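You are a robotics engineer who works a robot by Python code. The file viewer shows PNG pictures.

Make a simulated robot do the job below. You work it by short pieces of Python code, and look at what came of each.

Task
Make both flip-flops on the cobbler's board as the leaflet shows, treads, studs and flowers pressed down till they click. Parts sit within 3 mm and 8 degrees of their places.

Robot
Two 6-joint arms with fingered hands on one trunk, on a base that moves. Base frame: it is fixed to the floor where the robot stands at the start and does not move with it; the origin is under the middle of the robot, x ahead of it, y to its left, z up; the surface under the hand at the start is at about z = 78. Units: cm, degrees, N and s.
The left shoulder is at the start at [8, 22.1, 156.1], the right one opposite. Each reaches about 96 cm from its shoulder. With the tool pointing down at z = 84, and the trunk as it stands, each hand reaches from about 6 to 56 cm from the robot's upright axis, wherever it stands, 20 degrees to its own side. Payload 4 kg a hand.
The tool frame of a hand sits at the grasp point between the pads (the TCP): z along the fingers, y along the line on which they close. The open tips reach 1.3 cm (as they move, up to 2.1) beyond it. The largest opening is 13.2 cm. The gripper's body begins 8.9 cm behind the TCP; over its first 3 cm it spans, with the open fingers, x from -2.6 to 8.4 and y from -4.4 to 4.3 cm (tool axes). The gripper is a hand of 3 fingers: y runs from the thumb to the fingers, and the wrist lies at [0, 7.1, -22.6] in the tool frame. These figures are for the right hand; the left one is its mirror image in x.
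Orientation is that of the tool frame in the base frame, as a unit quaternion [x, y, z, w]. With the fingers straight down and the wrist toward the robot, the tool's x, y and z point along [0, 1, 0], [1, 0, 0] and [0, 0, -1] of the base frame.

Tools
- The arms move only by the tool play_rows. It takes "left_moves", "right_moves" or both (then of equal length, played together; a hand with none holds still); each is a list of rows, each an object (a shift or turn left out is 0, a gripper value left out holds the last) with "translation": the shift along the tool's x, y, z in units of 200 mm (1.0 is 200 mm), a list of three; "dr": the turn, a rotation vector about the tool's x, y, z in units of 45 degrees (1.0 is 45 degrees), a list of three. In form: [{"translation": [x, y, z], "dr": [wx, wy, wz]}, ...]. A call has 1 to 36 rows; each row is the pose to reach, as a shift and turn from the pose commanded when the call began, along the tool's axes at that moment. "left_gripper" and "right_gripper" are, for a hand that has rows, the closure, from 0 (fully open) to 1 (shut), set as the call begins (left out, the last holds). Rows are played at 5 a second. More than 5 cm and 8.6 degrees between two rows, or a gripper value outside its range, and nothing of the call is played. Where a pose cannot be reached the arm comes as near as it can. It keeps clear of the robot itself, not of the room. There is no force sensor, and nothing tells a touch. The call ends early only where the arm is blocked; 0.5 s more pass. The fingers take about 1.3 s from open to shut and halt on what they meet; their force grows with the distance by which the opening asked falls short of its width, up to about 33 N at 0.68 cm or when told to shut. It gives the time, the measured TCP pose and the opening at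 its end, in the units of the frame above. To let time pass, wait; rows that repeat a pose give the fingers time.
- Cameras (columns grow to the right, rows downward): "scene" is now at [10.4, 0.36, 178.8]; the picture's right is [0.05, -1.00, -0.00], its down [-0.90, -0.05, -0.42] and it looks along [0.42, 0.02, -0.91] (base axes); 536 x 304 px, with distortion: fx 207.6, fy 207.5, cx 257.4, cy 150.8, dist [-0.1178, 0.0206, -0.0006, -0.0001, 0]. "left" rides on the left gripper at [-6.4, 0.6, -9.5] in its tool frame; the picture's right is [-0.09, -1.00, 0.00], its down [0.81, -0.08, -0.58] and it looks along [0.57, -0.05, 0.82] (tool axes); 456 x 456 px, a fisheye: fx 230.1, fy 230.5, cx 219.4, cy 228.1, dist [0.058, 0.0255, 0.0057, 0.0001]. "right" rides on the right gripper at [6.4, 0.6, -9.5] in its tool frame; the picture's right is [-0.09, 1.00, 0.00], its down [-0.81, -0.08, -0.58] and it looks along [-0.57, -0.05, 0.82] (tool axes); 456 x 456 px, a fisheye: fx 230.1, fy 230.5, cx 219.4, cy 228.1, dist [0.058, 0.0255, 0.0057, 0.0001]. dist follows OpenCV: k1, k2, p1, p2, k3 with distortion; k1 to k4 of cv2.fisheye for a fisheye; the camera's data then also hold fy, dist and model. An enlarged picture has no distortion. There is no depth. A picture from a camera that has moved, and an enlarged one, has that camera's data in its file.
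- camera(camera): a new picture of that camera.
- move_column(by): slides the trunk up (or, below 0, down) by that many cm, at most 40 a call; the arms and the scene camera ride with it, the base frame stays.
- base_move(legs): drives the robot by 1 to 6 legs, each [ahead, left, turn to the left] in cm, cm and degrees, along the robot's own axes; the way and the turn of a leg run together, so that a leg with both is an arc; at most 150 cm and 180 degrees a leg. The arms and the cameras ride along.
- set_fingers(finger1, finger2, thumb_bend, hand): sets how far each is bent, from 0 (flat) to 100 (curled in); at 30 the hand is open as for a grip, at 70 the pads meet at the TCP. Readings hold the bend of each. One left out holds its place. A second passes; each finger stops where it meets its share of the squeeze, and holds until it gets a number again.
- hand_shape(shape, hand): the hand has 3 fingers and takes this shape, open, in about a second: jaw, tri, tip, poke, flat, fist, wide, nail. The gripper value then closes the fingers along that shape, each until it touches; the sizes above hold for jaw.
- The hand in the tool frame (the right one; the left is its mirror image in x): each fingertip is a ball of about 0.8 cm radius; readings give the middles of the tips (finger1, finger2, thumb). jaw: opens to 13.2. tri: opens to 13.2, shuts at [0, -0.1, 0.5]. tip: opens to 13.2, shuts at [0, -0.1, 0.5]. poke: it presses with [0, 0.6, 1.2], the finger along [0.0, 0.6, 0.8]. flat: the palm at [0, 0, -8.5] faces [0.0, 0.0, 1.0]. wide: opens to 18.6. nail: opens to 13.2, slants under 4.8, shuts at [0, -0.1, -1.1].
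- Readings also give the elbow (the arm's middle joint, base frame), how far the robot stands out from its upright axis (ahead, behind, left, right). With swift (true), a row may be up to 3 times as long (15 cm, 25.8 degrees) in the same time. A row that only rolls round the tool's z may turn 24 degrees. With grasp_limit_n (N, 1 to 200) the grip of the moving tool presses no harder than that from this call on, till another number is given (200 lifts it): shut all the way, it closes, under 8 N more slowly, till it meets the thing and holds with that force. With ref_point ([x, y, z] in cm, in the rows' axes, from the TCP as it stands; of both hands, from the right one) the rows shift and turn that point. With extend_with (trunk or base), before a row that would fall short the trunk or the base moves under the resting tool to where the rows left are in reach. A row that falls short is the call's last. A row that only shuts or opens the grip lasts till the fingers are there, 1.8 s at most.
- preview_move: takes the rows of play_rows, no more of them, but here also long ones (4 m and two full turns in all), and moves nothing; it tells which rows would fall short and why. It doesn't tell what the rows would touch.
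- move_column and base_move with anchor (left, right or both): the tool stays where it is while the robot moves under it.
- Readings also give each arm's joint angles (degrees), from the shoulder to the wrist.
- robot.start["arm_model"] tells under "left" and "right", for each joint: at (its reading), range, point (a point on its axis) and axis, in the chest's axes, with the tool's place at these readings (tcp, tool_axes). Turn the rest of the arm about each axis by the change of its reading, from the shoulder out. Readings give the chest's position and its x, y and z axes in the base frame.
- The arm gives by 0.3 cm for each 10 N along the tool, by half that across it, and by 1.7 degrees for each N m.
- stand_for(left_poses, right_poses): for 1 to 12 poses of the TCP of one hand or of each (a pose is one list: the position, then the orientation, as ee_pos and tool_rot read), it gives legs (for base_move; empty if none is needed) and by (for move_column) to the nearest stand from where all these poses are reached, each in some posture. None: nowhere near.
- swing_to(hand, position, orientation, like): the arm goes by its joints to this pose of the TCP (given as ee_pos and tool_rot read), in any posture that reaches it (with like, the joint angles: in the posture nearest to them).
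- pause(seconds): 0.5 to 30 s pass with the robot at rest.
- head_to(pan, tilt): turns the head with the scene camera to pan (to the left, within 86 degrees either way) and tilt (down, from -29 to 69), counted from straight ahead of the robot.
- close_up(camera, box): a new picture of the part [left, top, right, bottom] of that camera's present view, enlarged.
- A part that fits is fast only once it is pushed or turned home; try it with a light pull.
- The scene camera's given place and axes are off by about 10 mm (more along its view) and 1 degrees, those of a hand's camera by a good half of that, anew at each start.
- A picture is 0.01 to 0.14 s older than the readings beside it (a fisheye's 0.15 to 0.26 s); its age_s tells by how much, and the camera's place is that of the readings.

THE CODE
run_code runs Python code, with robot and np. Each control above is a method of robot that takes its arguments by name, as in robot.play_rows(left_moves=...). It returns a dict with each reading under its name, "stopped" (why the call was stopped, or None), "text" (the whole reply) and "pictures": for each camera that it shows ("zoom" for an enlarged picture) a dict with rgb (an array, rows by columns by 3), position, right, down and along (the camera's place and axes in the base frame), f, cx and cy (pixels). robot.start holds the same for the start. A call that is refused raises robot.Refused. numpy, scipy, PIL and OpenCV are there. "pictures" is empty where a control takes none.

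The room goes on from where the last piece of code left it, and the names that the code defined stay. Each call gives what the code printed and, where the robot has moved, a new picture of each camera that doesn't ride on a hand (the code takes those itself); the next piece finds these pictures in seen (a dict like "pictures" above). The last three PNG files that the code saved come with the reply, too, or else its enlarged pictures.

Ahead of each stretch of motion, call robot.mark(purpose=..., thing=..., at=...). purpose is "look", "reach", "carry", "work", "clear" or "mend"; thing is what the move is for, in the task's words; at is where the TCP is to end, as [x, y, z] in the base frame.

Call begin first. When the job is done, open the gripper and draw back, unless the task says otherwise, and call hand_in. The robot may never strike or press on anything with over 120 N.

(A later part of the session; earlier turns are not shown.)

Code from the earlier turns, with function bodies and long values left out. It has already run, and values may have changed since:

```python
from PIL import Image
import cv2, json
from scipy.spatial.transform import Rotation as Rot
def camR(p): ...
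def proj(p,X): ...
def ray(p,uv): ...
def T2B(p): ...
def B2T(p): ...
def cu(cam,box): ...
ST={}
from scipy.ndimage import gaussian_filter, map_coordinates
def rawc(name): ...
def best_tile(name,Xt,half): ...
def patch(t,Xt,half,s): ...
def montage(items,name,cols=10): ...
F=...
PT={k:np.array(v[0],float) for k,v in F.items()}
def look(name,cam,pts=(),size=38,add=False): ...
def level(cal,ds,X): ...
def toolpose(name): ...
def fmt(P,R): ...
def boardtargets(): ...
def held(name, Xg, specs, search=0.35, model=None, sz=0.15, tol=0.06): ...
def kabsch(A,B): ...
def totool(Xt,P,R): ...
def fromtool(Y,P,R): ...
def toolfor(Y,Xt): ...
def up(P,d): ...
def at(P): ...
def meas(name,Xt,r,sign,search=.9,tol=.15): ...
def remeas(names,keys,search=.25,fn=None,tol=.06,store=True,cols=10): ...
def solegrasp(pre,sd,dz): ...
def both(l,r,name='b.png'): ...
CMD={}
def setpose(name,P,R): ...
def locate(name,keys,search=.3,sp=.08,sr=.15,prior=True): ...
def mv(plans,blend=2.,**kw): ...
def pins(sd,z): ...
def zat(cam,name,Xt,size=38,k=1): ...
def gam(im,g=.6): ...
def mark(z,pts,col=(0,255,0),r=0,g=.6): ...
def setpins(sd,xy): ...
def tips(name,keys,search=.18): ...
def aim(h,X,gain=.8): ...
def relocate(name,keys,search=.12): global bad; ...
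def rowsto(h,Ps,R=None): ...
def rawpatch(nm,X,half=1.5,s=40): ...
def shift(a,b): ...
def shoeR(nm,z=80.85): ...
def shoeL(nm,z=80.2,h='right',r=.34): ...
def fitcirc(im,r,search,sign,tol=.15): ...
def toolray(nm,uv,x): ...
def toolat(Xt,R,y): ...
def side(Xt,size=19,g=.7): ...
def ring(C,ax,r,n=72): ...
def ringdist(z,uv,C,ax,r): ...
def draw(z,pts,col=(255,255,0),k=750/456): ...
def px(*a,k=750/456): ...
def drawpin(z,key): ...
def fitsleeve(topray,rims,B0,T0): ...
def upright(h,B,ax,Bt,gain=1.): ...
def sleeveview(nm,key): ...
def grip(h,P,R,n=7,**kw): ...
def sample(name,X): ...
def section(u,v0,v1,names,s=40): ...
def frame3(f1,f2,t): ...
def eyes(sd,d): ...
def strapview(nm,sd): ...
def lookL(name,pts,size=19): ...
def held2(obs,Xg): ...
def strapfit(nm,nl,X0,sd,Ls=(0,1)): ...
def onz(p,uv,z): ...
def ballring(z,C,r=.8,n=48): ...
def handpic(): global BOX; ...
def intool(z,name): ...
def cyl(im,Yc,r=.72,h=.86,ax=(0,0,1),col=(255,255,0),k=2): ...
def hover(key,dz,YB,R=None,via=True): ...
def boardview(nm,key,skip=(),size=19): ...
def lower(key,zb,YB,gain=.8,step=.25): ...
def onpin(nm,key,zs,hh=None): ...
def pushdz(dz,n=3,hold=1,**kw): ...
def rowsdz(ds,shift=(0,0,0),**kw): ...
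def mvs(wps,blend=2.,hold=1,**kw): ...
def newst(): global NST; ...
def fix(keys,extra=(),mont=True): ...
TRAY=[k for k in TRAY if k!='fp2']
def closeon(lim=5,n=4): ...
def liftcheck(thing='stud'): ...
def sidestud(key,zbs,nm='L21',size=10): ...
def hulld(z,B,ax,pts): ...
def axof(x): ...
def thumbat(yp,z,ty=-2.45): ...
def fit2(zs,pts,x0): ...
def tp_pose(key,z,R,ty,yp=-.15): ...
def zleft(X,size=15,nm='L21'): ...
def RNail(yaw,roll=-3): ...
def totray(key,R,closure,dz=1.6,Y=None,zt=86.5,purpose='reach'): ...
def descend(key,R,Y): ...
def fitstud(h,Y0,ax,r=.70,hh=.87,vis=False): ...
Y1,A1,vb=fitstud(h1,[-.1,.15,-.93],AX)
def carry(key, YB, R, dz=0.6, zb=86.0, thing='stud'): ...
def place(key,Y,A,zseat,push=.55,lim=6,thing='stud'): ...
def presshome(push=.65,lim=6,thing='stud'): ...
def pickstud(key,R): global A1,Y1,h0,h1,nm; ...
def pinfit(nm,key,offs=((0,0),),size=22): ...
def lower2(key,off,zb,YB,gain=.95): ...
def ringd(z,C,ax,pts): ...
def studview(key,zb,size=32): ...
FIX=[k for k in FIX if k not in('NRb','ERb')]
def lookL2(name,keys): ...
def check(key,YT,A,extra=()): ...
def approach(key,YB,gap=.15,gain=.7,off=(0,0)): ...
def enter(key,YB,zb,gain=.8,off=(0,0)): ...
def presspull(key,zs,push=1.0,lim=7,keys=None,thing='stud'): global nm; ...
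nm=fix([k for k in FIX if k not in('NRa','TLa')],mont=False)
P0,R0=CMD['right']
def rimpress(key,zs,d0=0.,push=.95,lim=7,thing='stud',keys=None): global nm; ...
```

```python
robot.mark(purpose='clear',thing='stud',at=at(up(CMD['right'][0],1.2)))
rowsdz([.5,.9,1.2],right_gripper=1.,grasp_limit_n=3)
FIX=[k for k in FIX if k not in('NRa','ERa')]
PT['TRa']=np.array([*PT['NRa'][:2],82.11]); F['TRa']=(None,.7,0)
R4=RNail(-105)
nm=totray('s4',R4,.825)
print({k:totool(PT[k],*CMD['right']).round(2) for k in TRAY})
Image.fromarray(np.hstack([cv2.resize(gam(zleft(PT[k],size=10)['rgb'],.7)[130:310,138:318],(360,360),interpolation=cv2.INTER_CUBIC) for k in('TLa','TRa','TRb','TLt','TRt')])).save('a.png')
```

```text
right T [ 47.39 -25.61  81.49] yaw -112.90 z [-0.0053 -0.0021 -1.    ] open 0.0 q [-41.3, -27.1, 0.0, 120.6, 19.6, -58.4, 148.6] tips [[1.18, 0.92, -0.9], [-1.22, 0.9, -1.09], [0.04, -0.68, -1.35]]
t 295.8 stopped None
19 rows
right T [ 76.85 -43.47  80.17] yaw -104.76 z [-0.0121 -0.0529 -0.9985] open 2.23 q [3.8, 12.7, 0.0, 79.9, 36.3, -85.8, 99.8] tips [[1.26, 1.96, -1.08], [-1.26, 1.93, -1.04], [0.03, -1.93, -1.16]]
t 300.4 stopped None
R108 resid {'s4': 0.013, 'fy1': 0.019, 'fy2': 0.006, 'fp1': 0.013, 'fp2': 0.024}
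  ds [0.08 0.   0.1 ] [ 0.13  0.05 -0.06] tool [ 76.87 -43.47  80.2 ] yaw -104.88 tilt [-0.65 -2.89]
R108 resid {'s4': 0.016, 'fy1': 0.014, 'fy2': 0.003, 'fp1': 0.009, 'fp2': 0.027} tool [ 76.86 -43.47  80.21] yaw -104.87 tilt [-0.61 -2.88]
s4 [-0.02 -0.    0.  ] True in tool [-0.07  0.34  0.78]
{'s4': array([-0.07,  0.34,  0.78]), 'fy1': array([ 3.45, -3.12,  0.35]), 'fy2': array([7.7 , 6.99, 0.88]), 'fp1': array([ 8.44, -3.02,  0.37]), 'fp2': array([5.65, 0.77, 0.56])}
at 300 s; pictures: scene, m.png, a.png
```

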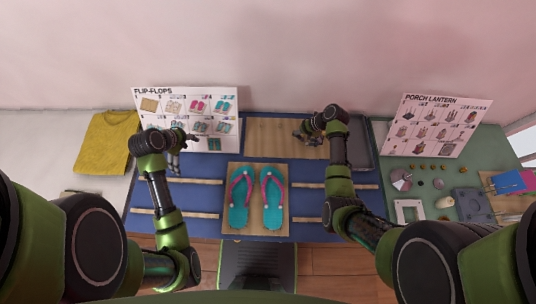

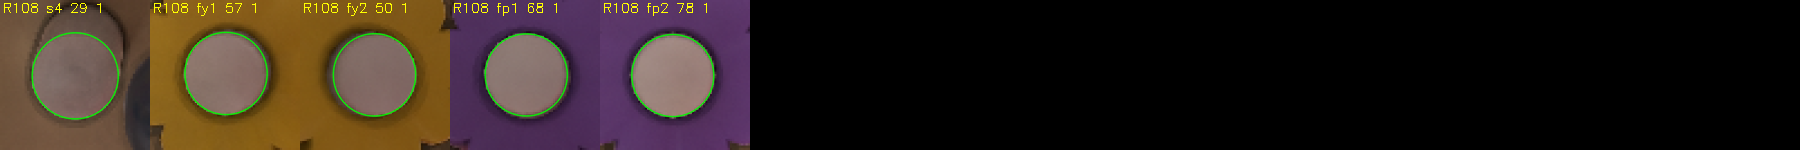

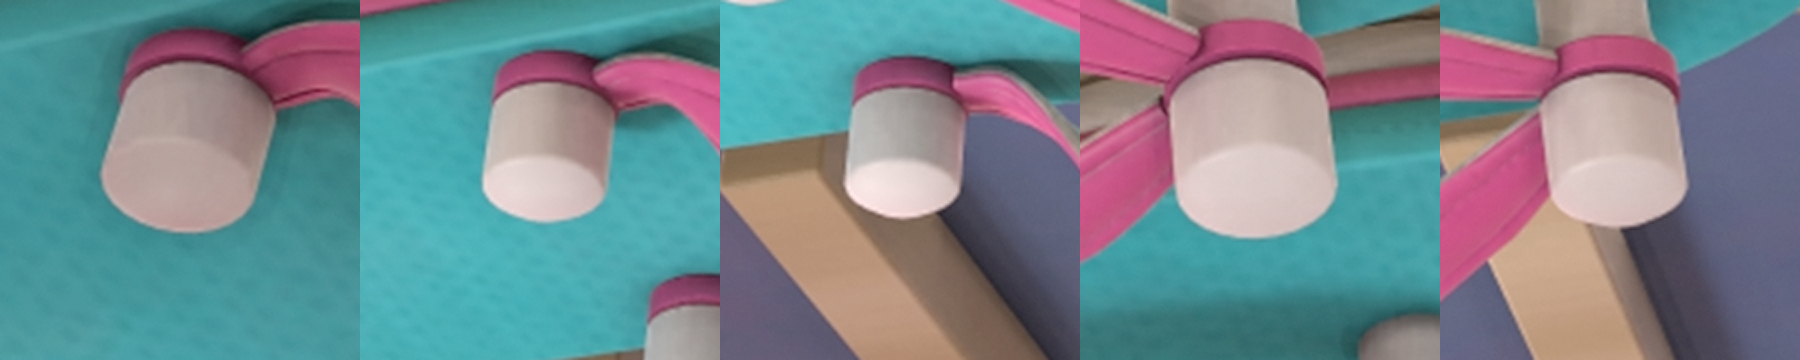

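```python
NMF=nm
for k in('fy1','fy2','fp1','fp2'): ST[nm]['tiles'].append(cu('right',list(np.r_[np.clip(proj(rawc(nm),T2B(PT[k])),50,406)-50,np.clip(proj(rawc(nm),T2B(PT[k])),50,406)+50])))
pickstud('s4',R4)
```

```text
right T [ 76.67 -43.43  78.4 ] yaw -104.87 z [-0.0102 -0.0473 -0.9988] open 2.28 q [4.1, 12.9, 0.0, 76.9, 36.7, -83.6, 97.8] tips [[1.26, 1.96, -1.08], [-1.26, 1.93, -1.04], [-0.04, -1.93, -1.28]]
t 301.5 stopped None
right T [ 76.73 -43.56  78.46] yaw -104.87 z [-0.0103 -0.0536 -0.9985] open 0.6 q [4.1, 12.9, 0.0, 76.7, 36.6, -83.4, 97.7] tips [[1.17, 0.99, -1.12], [-1.16, 1.0, -1.07], [-0.04, -1.11, -1.34]]
t 303.3 stopped None
R109 resid {'fy1': 0.011, 'fy2': 0.006, 'fp1': 0.009, 'fp2': 0.029}
  ds [ 0.21 -0.13  0.01] [ 0.07  0.12 -0.03] tool [ 76.83 -43.61  78.46] yaw -104.85 tilt [-0.68 -2.85]
R109 resid {'fy1': 0.007, 'fy2': 0.008, 'fp1': 0.006, 'fp2': 0.025} tool [ 76.83 -43.61  78.46] yaw -104.83 tilt [-0.68 -2.79]
deficit [0.01 0.03 0.14]
stud top [-0.09  0.24 -0.97] axis deg [-0.  -3.5] 21 pts
right T [ 76.72 -43.78  79.49] yaw -104.87 z [-0.0122 -0.0529 -0.9985] open 0.47 q [4.1, 12.8, 0.0, 78.9, 36.4, -85.2, 99.0] tips [[1.17, 0.99, -1.12], [-1.16, 1.06, -0.97], [0.03, -1.27, -1.25]]
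t 304.7 stopped None
stud top [-0.07  0.25 -0.9 ] axis deg [ 0.1 -0.3] 24 pts
at 305 s; pictures: scene, a.png
```

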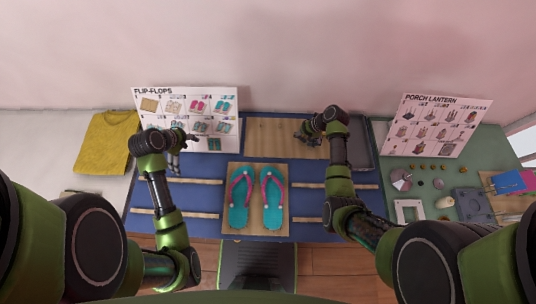

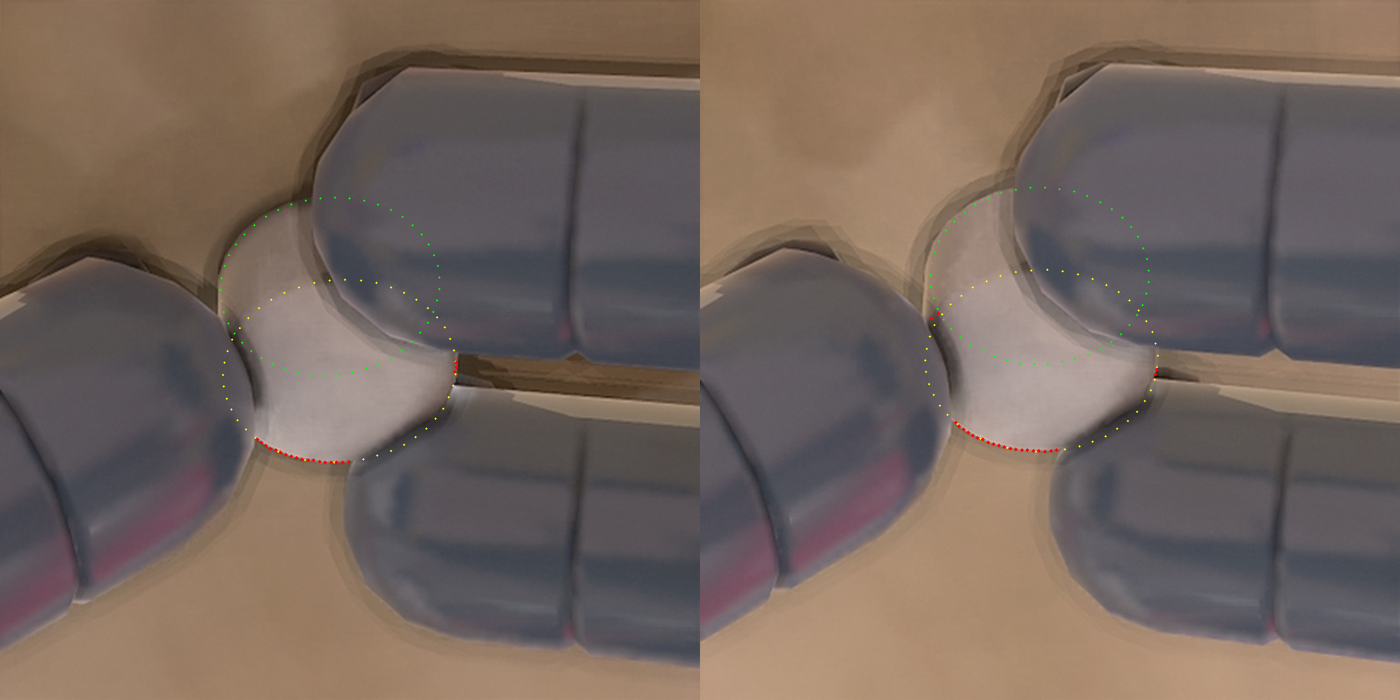

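```python
FIX.append('TRa')
carry('NLb',Y1+.87*A1,RNail(-107,0),dz=.8)
nm,Y2,A2=check('NLb',Y1,A1)
```

```text
19 rows
right T [ 47.4  -17.48  82.59] yaw -107.16 z [-6.3e-03  2.0e-04 -1.0e+00] open 0.46 q [-53.0, -17.3, 0.0, 115.4, 14.9, -60.9, 156.8] tips [[1.17, 0.99, -1.12], [-1.16, 1.06, -0.97], [0.04, -1.16, -1.16]]
t 308.5 stopped None
R110 resid {'QLo': 0.032, 'TLa': 0.013, 'TRa': 0.01}
  ds [ 0.09 -0.1   0.21] [ 0.14  0.08 -0.2 ] tool [ 47.47 -17.47  82.68] yaw -107.42 tilt [-0.24  0.03]
R110 resid {'QLo': 0.019, 'TLa': 0.018, 'TRa': 0.007} tool [ 47.47 -17.47  82.68] yaw -107.48 tilt [-0.31  0.09]
stud top [-0.02  0.26 -0.9 ] axis deg [-0.  -1.5] 51 pts
bottom [ 47.38 -17.69  82.71] err [0.11 0.17 0.81]
at 309 s; pictures: scene, m.png, b.png
```

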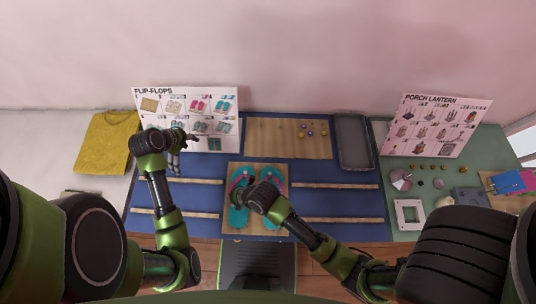

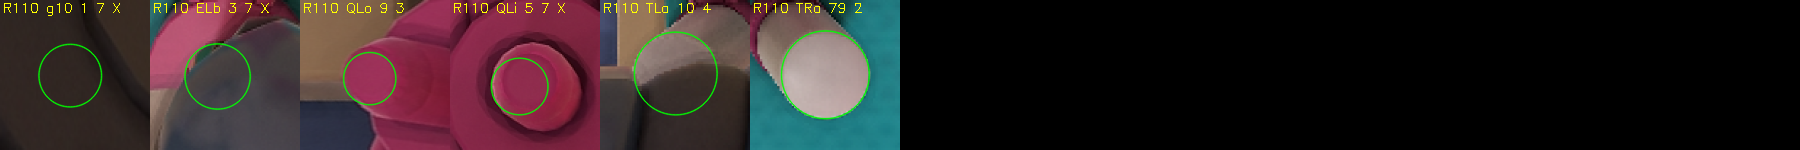

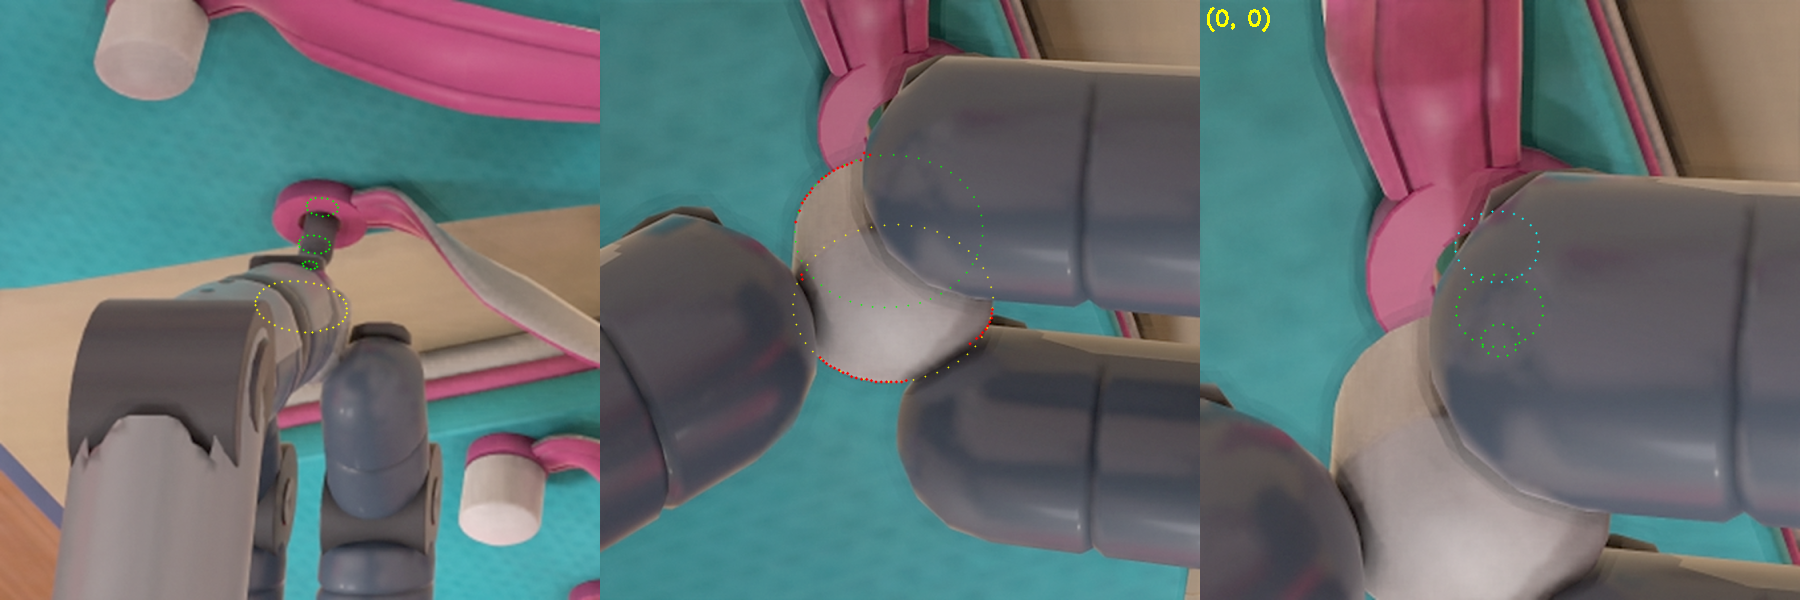

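```python
PT['NLb']=PT['NLb']+[.03,0,0]
approach('NLb',Y2+.87*A2,gain=.85)
nm,Y2,A2=check('NLb',Y2,A2)
```

```text
right T [ 47.45 -17.61  81.96] yaw -107.16 z [-4.4e-03 -5.0e-04 -1.0e+00] open 0.46 q [-52.9, -17.6, 0.0, 114.5, 15.2, -59.8, 156.3] tips [[1.17, 0.99, -1.12], [-1.16, 1.06, -0.97], [0.04, -1.16, -1.16]]
t 309.6 stopped None
R111 resid {'QLo': 0.003, 'TRa': 0.002}
  ds [0.04 0.03 0.16] [ 0.08  0.08 -0.17] tool [ 47.46 -17.65  82.  ] yaw -107.45 tilt [-0.28  0.03]
R111 resid {'QLo': 0.0, 'TRa': 0.0} tool [ 47.46 -17.65  82.01] yaw -107.46 tilt [-0.29  0.03]
stud top [-0.02  0.26 -0.9 ] axis deg [-0.2 -1.5] 54 pts
bottom [ 47.37 -17.87  82.04] err [ 0.07 -0.    0.14]
at 310 s; pictures: scene, m.png, b.png
```

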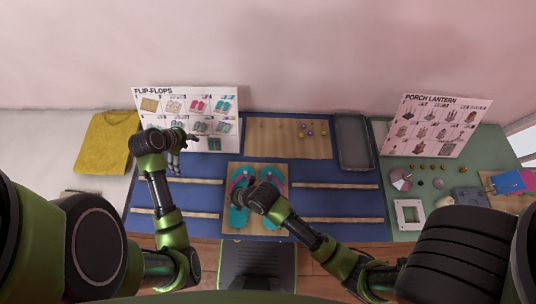

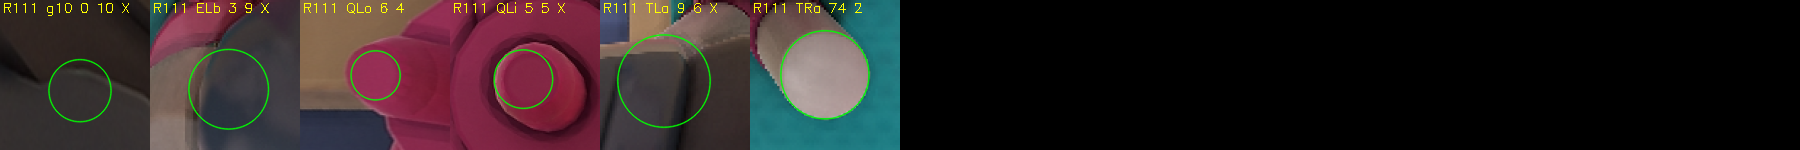

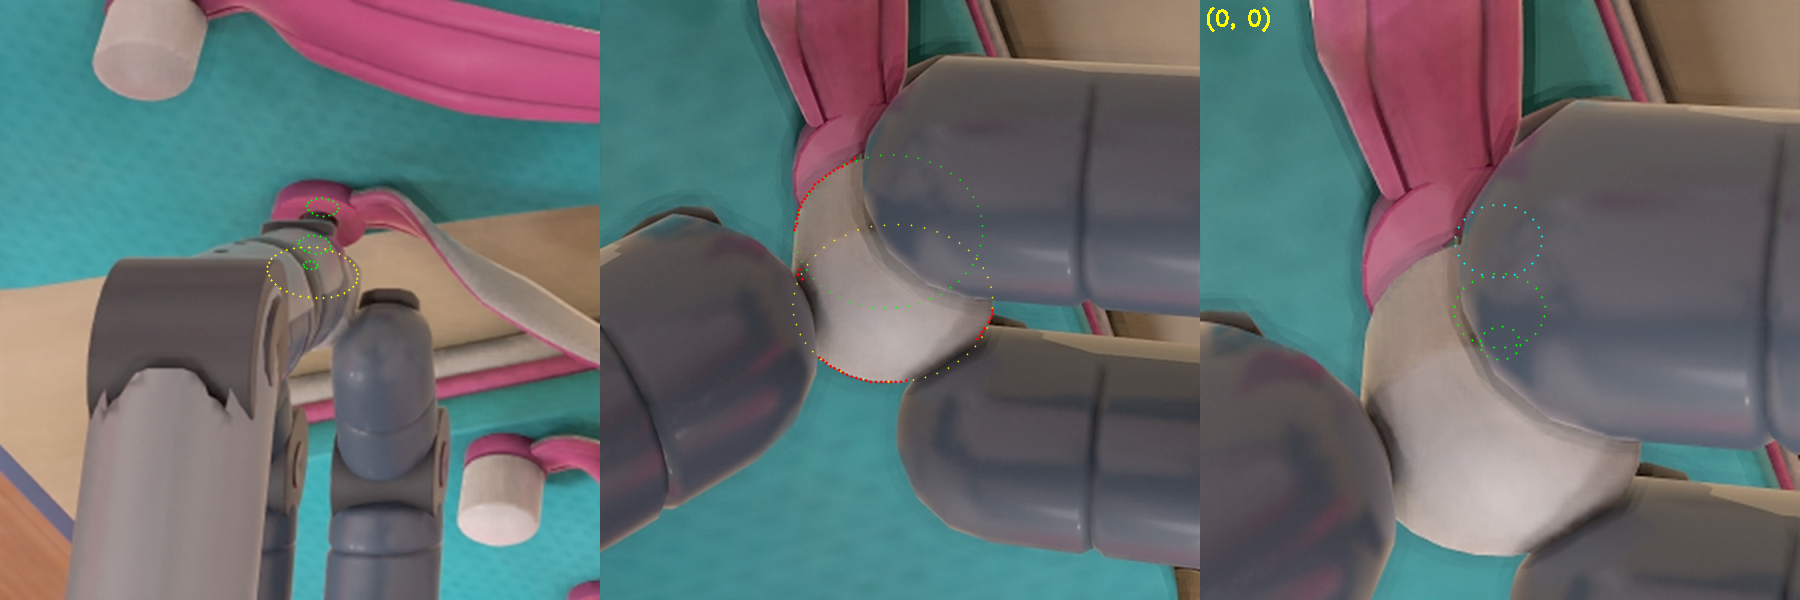

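```python
enter('NLb',Y2+.87*A2,81.5,gain=1.)
h2=handpic(); Y3,A3,v=fitstud(h2,Y2,A2); Image.fromarray(v).resize((700,700)).save('a.png')
```

```text
right T [ 47.32 -17.8   81.42] yaw -107.16 z [-4.4e-03 -5.0e-04 -1.0e+00] open 0.46 q [-53.0, -17.7, 0.0, 113.7, 15.3, -59.0, 156.1] tips [[1.17, 0.99, -1.12], [-1.16, 1.06, -0.97], [0.04, -1.16, -1.16]]
t 310.9 stopped None
stud top [-0.04  0.26 -0.9 ] axis deg [-0.3 -3.1] 48 pts
at 311 s; pictures: scene, a.png
```

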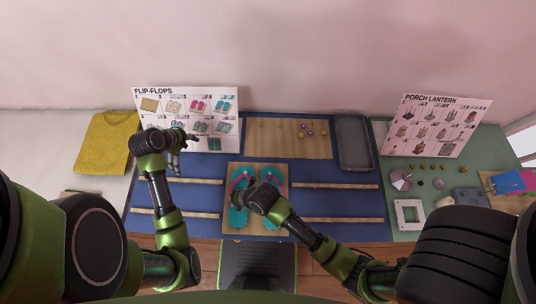

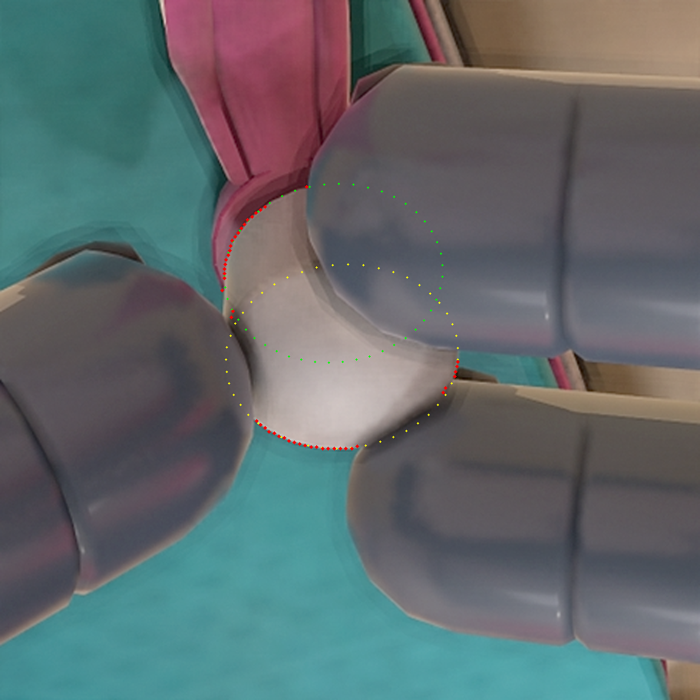

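```python
robot.mark(purpose='work',thing='stud',at=at(up(CMD['right'][0],-.3)))
rowsdz([0.],shift=(.01,.03,0),right_gripper=.9,grasp_limit_n=200)
rimpress('NLb',81.25,d0=0.,push=.85,keys=['QLo','TRa','TLa','TRb'])
```

```text
right T [ 47.29 -17.78  81.38] yaw -107.16 z [-4.4e-03 -5.0e-04 -1.0e+00] open 1.31 q [-53.1, -17.7, 0.0, 113.7, 15.2, -58.9, 156.2] tips [[1.2, 1.53, -1.09], [-1.17, 1.54, -1.11], [0.03, -1.52, -1.22]]
t 311.8 stopped None
right T [ 47.3  -17.63  81.19] yaw -107.28 z [-0.0037  0.0014 -1.    ] open 0.21 q [-52.9, -17.6, 0.0, 113.0, 15.5, -58.2, 155.8] tips [[1.21, 0.69, -1.19], [-1.18, 0.71, -1.21], [-0.03, -0.68, -1.5]]
t 314.3 stopped None
R112 resid {'TRa': 0.001}
  ds [ 0.15 -0.11 -0.04] [-0.12  0.05 -0.16] tool [ 47.39 -17.59  81.14] yaw -107.34 tilt [-0.22  0.05]
R112 resid {'TRa': 0.0} tool [ 47.4  -17.59  81.14] yaw -107.34 tilt [-0.22  0.05]
force 17.330589532033024
at 314 s; pictures: scene, b.png
```

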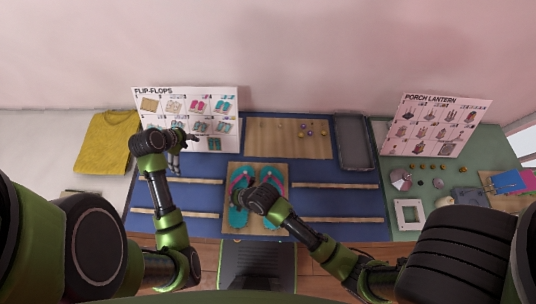

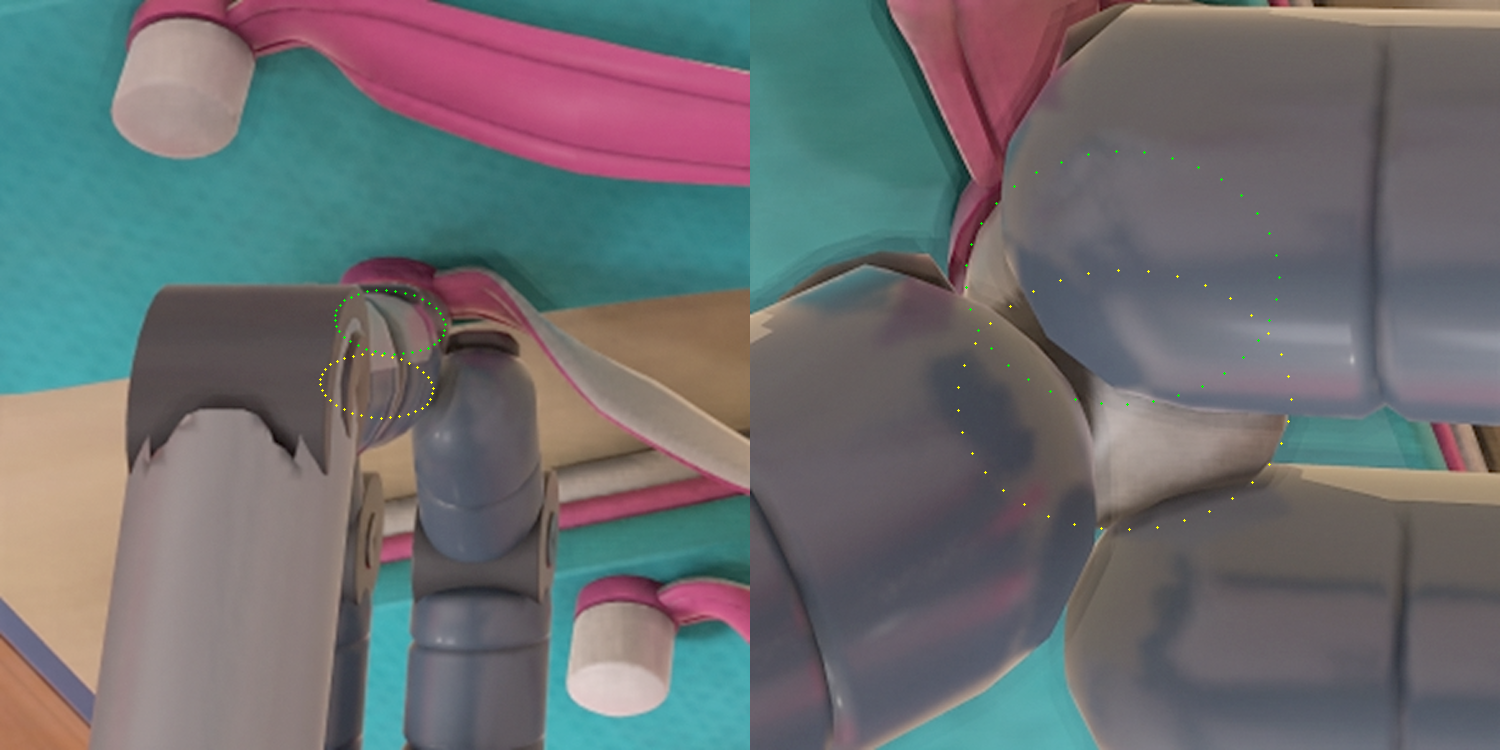

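```python
robot.mark(purpose='work',thing='stud',at=at(up(CMD['right'][0],1.05)))
rowsdz([.35,.65,.9,1.05,1.05,1.05],right_gripper=1.,grasp_limit_n=3)
nm=fix(['QLo','TRa','TLa','TRb'],mont=False); zl_,zr_=studview('NLb',81.25)
its=[]
for k in('fy1','fy2','fp1','fp2'):
    b=best_tile(NMF,PT[k],1.6); im,n=patch(b[2],up(PT[k],-.25),1.8,110); im=np.ascontiguousarray(gam(im,.7)); cv2.circle(im,(n,n),int(1.3*110),(0,255,0),1); its.append((k,im))
montage(its,'a.png',4)
z=robot.camera(camera='left')['pictures']['left']; zz=cu('left',[295,165,375,245]); Image.fromarray(gam(zz['rgb'],.9)).resize((912,912),Image.BICUBIC).save('c.png')
```

```text
right T [ 47.3  -17.66  81.49] yaw -107.28 z [-0.0033 -0.003  -1.    ] open 0.0 q [-53.1, -17.7, 0.0, 113.9, 15.1, -59.2, 156.4] tips [[1.21, 0.69, -1.11], [-1.19, 0.73, -1.15], [0.05, -0.69, -1.28]]
t 315.6 stopped None
R113 resid {'QLo': 0.007, 'TRa': 0.003}
  ds [ 0.12 -0.07 -0.  ] [ 0.06 -0.   -0.22] tool [ 47.38 -17.65  81.47] yaw -107.49 tilt [-0.33 -0.11]
R113 resid {'TRa': 0.0} tool [ 47.38 -17.65  81.47] yaw -107.49 tilt [-0.32 -0.11]
at 316 s; pictures: scene, b.png, a.png, c.png
```

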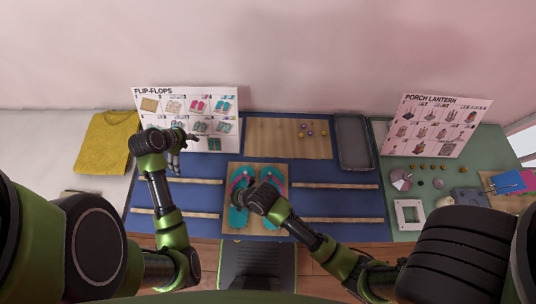

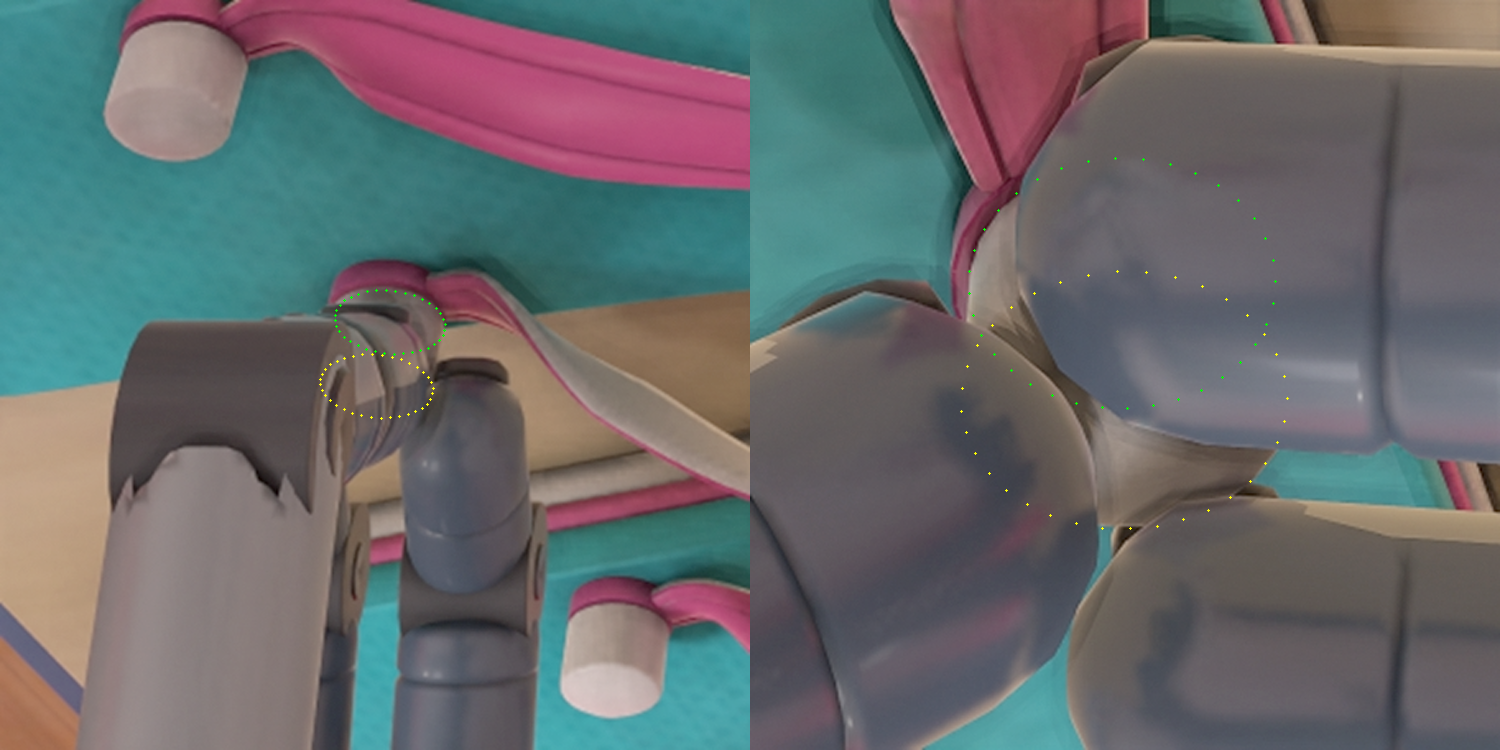

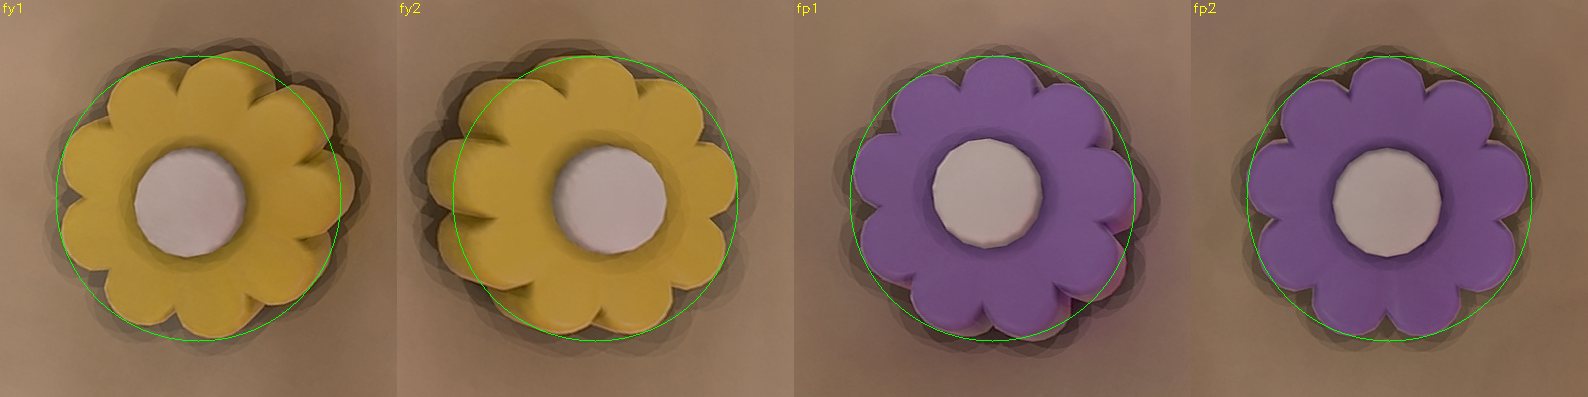

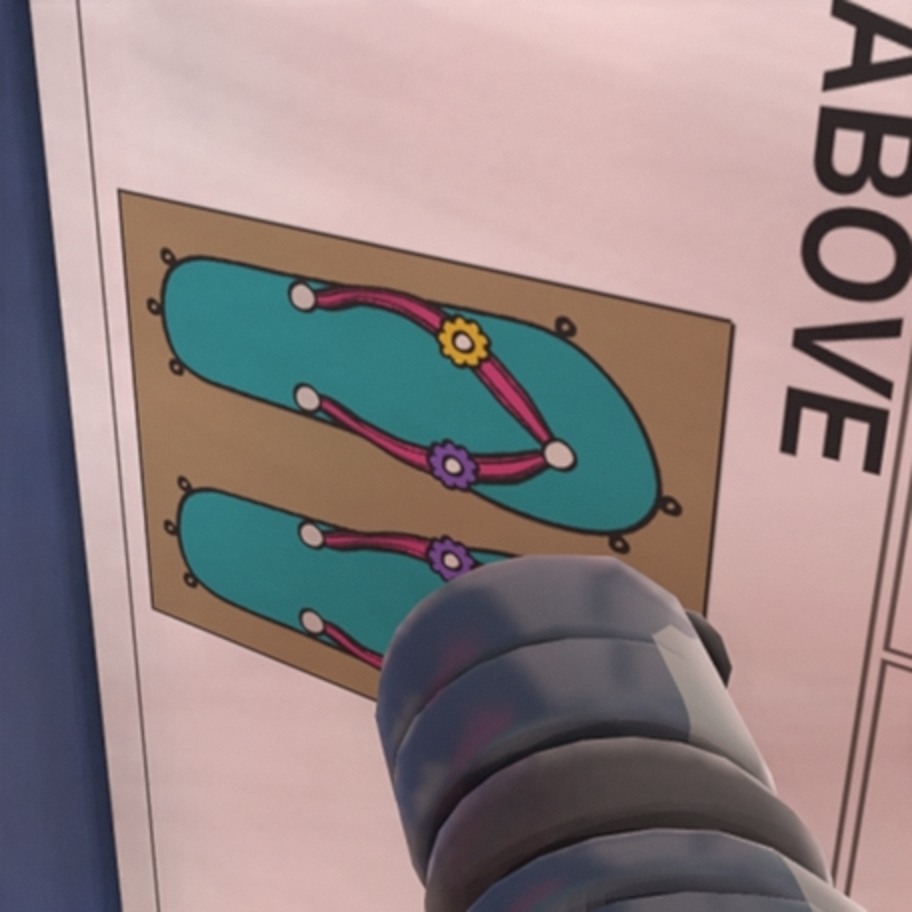

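```python
z2=cu('left',[316,183,354,221]); k2=2.
src=px([302,296],[307,399],[559,455],[312,534],[313,622],[565,327],[670,505],[619,545],[168,257],[177,367],[184,485],[191,580],k=2.)
dst=np.array([PT[k][:2] for k in('TLa','NLb','TLt','TRa','TRb','g1','g2','g3','g7','g9','g10','g12')])
uv2=proj(z2,z2['position']+ray(zz,src)); S=40.
D=np.c_[(-8-dst[:,1])*S,(66-dst[:,0])*S]; Hm,_=cv2.findHomography(uv2,D); print((np.linalg.norm(cv2.perspectiveTransform(uv2[None],Hm)[0]-D,axis=1)/S).round(2))
im=cv2.warpPerspective(gam(z2['rgb'],.9),Hm,(1000,800),flags=cv2.INTER_CUBIC); out=[]
for k in('QLo','QLi','QRi'):
    c=np.array([(-8-PT[k][1])*S,(66-PT[k][0])*S]).astype(int); out.append(cv2.resize(im[c[1]-80:c[1]+80,c[0]-80:c[0]+80],(560,560),interpolation=cv2.INTER_CUBIC))
Image.fromarray(np.hstack(out)).save('a.png')
def petalphase(im,c,rs,n=9):
    a=np.linspace(0,2*np.pi,360,endpoint=False); g=im.astype(float); sig=0
    for r in rs: sig=sig+np.stack([map_coordinates(g[...,j],[c[1]-r*np.cos(a),c[0]-r*np.sin(a)],order=1) for j in range(3)],-1)
    return a,sig/len(rs)
for k,o in zip(('QLo','QLi','QRi'),out):
    g=o.astype(float); m=(g[...,0]-g[...,2]>70)&(g[...,1]>110) if k=='QLo' else (g[...,2]>g[...,1]+25)&(g[...,2]>g[...,0])
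    ys,xs=np.nonzero(m); c=np.array([xs.mean(),ys.mean()]); an=np.arctan2(-(xs-c[0]),-(ys-c[1])); rr=np.hypot(xs-c[0],ys-c[1])
    print(k,[(n,round(abs((rr**2*np.exp(1j*n*an)).sum())/(rr**2).sum(),3),round(np.degrees(np.angle((rr**2*np.exp(1j*n*an)).sum()))/n,1)) for n in(8,9,10)])
PH={}
for k,o in its:
    g=o.astype(float); m=(g[...,0]-g[...,2]>85) if k[1]=='y' else (g[...,2]>g[...,1]+25)
    ys,xs=np.nonzero(m); c=np.array([xs.mean(),ys.mean()]); an=np.arctan2(-(xs-c[0]),-(ys-c[1])); rr=np.hypot(xs-c[0],ys-c[1]); PH[k]=np.degrees(np.angle((rr**4*np.exp(9j*an)).sum()))/9
print(PH)
```

```text
[0.08 0.06 0.04 0.05 0.03 0.03 0.06 0.03 0.03 0.06 0.08 0.03]
QLo [(8, np.float64(0.009), np.float64(18.1)), (9, np.float64(0.238), np.float64(-19.9)), (10, np.float64(0.021), np.float64(-13.8))]
QLi [(8, np.float64(0.007), np.float64(18.3)), (9, np.float64(0.161), np.float64(19.8)), (10, np.float64(0.016), np.float64(-13.1))]
QRi [(8, np.float64(0.093), np.float64(5.2)), (9, np.float64(0.105), np.float64(19.7)), (10, np.float64(0.067), np.float64(14.5))]
{'fy1': np.float64(-10.804316986654978), 'fy2': np.float64(0.059860819908432), 'fp1': np.float64(-4.129771132094572), 'fp2': np.float64(-0.27157243733332526)}
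at 316 s; pictures: a.png
```

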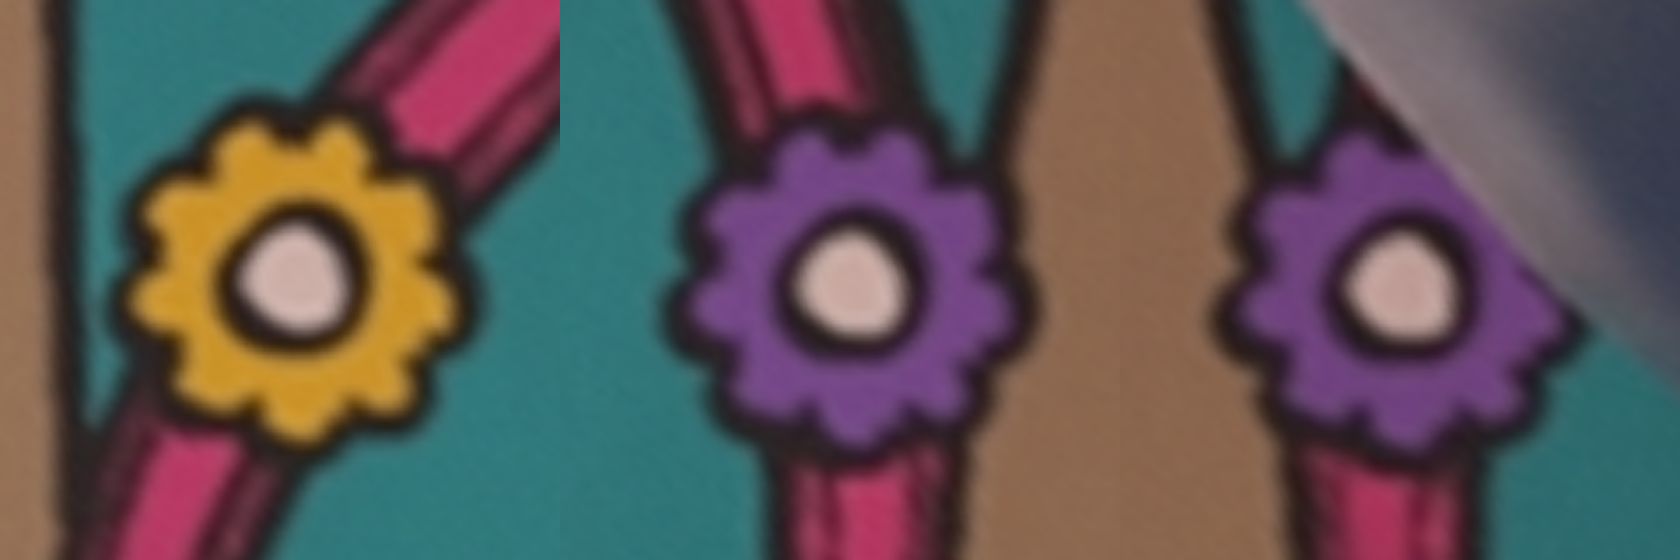

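```python
PT['TLb']=np.array([*PT['NLb'][:2],82.11]); F['TLb']=(None,.7,0)
FIX=[k for k in FIX if k not in('NLb','ELb')]+['TLb']
for k in('fy1','fy2','fp1','fp2'): F[k]=(None,.47,-1)
YF=np.array([-.05,.2,-1.25])
def toflower(key,R,closure=.73,dz=1.7,zt=86.5):
    P0,R0=CMD['right']; Ph=toolat(up(PT[key],dz),R,YF)
    robot.mark(purpose='reach',thing='flower',at=at(Ph))
    w=[(np.array([P0[0],P0[1],max(zt,P0[2]+2.)]),R0,2.5)]
    Rm=Rot.from_matrix(R0)*Rot.from_rotvec(Rot.from_matrix(R0.T@R).as_rotvec()*.35)
    w+=[(np.array([*(P0*.5+Ph*.5)[:2],max(zt,P0[2]+2)]),Rm.as_matrix(),4.5),(np.array([Ph[0],Ph[1],Ph[2]+3.5]),R,4.),(up(Ph,.4),R,1.7),(Ph,R,.3)]
    mvs(w,blend=2.,right_gripper=closure,grasp_limit_n=200)
    nm=fix(TRAY); m=meas(nm,PT[key],*F[key][1:],search=.4,tol=.05); print(key,(m['X']-PT[key]).round(2),m['ok'],m['r']); print({k:totool(PT[k],*CMD['right']).round(2) for k in TRAY})
    z=zat('right',nm,PT[key],size=130); Image.fromarray(gam(z['rgb'],.75)).resize((800,800),Image.BICUBIC).save('b.png'); return nm
RF=RNail(-145)
nm=toflower('fy1',RF)
Image.fromarray(np.hstack([cv2.resize(gam(zleft(PT[k],size=10)['rgb'],.7)[130:310,138:318],(300,300),interpolation=cv2.INTER_CUBIC) for k in('TLa','TLb','TRa','TRb','TLt','TRt')])).save('a.png')
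```

```text
19 rows
right T [ 81.18 -41.13  80.27] yaw -144.80 z [-0.0399 -0.0268 -0.9988] open 3.54 q [-1.7, 14.2, 0.0, 78.1, 22.6, -62.1, 140.6] tips [[1.2, 2.46, -1.09], [-1.16, 2.44, -1.12], [-0.02, -2.66, -1.22]]
t 319.6 stopped None
R114 resid {'fy1': 0.014, 'fp1': 0.015, 'fp2': 0.027}
  ds [ 0.1  -0.21  0.07] [-0.08  0.09  0.03] tool [ 81.23 -41.21  80.43] yaw -144.85 tilt [-2.35 -1.58]
R114 resid {'fy1': 0.006, 'fy2': 0.004, 'fp1': 0.009, 'fp2': 0.022} tool [ 81.23 -41.22  80.46] yaw -144.81 tilt [-2.34 -1.55]
fy1 [ 0.01 -0.    0.  ] True 0.466681701500085
{'fy1': array([-0.02,  0.24,  0.77]), 'fy2': array([9.74, 5.27, 1.01]), 'fp1': array([ 3.87, -2.89,  0.62]), 'fp2': array([4.17, 1.81, 0.85])}
at 320 s; pictures: scene, m.png, b.png, a.png
```

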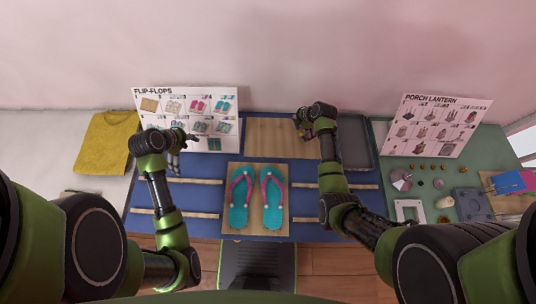

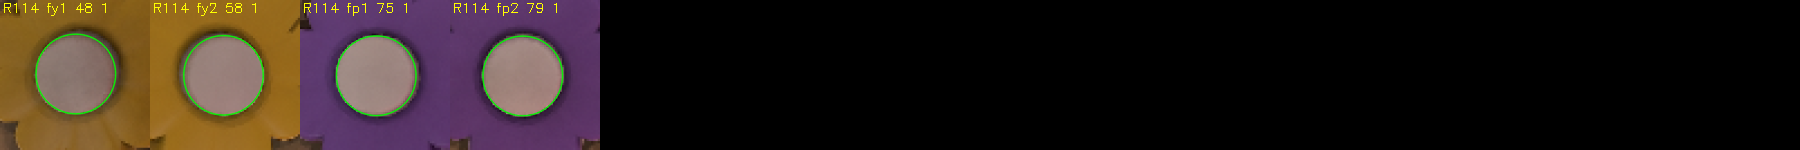

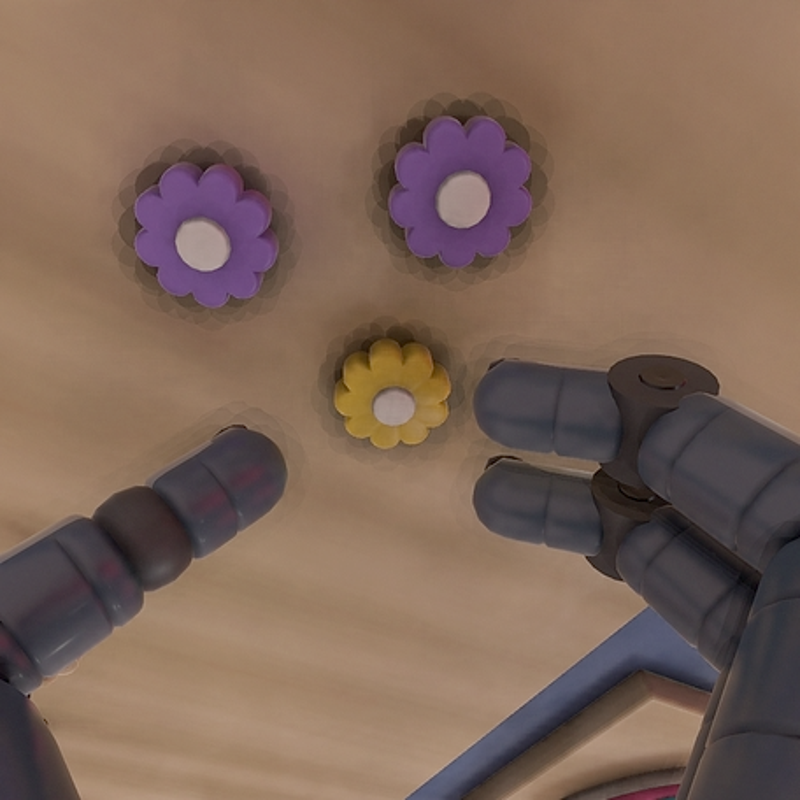

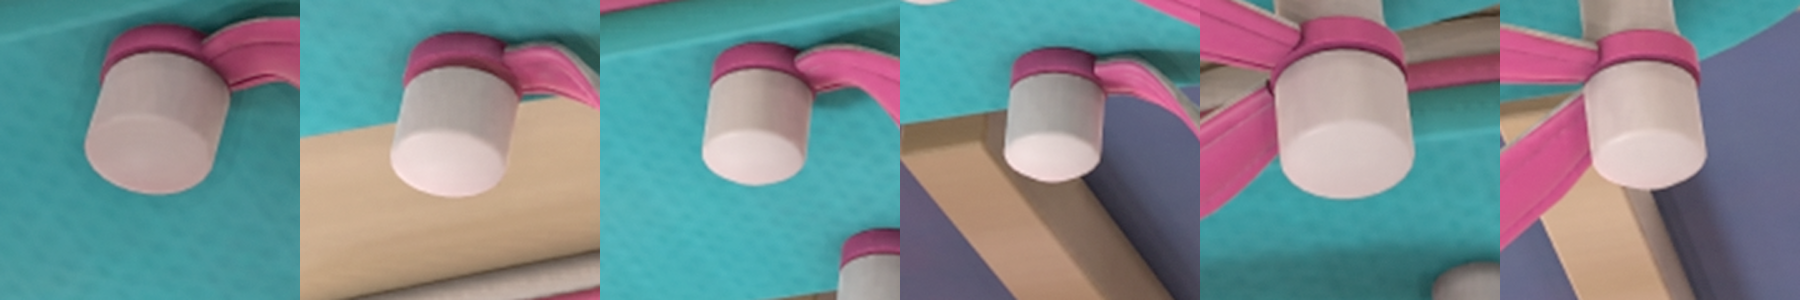

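```python
NMH=nm
lookL2('L23',['TLa','TLt','TRt','TRb','TLb','TRa','g1','g4','g7','g2','QLo','QLi','QRi','QRo'])
its=[]
for k in('TLa','TLb','TRa','TRb','TLt','TRt'):
    m=meas('L23',PT[k],.7,0,search=.25,tol=.04); p=rawc('L23'); d=camR(p)@m['d']; o=B2T(p['position']); d=B2T(d)
    N=PT['N'+k[1:]] if k!='TLa' else PT[k]; t=((N-o)[:2]@d[:2])/(d[:2]@d[:2]); X=o+t*d; print(k,'top z %.2f'%X[2],'lateral %.2f'%np.linalg.norm((X-N)[:2]),m['ok']); its.append((k,m['vis']))
montage(its,'m.png',6)
def crop(z,X,half=1.6,N=450):
    c=proj(z,T2B(X)); s=z['f']/np.linalg.norm(T2B(X)-z['position']); k=N/(2*half*s)
    return cv2.warpAffine(gam(z['rgb'],.7),np.array([[k,0,N/2-c[0]*k],[0,k,N/2-c[1]*k]]),(N,N),flags=cv2.INTER_CUBIC)
rows=[]
for nm_ in('L22','L23'):
    rows.append(np.hstack([crop(best_tile(nm_,PT[k],1.5)[2],up(PT[k],-.5)) for k in('TLa','TLb','TRa','TRb')]))
im=np.vstack(rows)
for y in range(0,900,25): im[y,::6]=(255,255,0)
Image.fromarray(im).save('a.png')
```

```text
L23 resid {'TLa': 0.058, 'TLt': 0.002, 'TRt': 0.017, 'g1': 0.007, 'g4': 0.005, 'g7': 0.005, 'g2': 0.015} tool [62.99  5.07 92.1 ] yaw 157.94 tilt [-0.06  0.19]
TLa top z 82.07 lateral 0.05 True
TLb top z 82.19 lateral 0.03 True
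TRa top z 82.08 lateral 0.02 True
TRb top z 82.09 lateral 0.02 True
TLt top z 84.66 lateral 0.02 True
TRt top z 84.67 lateral 0.02 True
at 320 s; pictures: m.png, a.png
```

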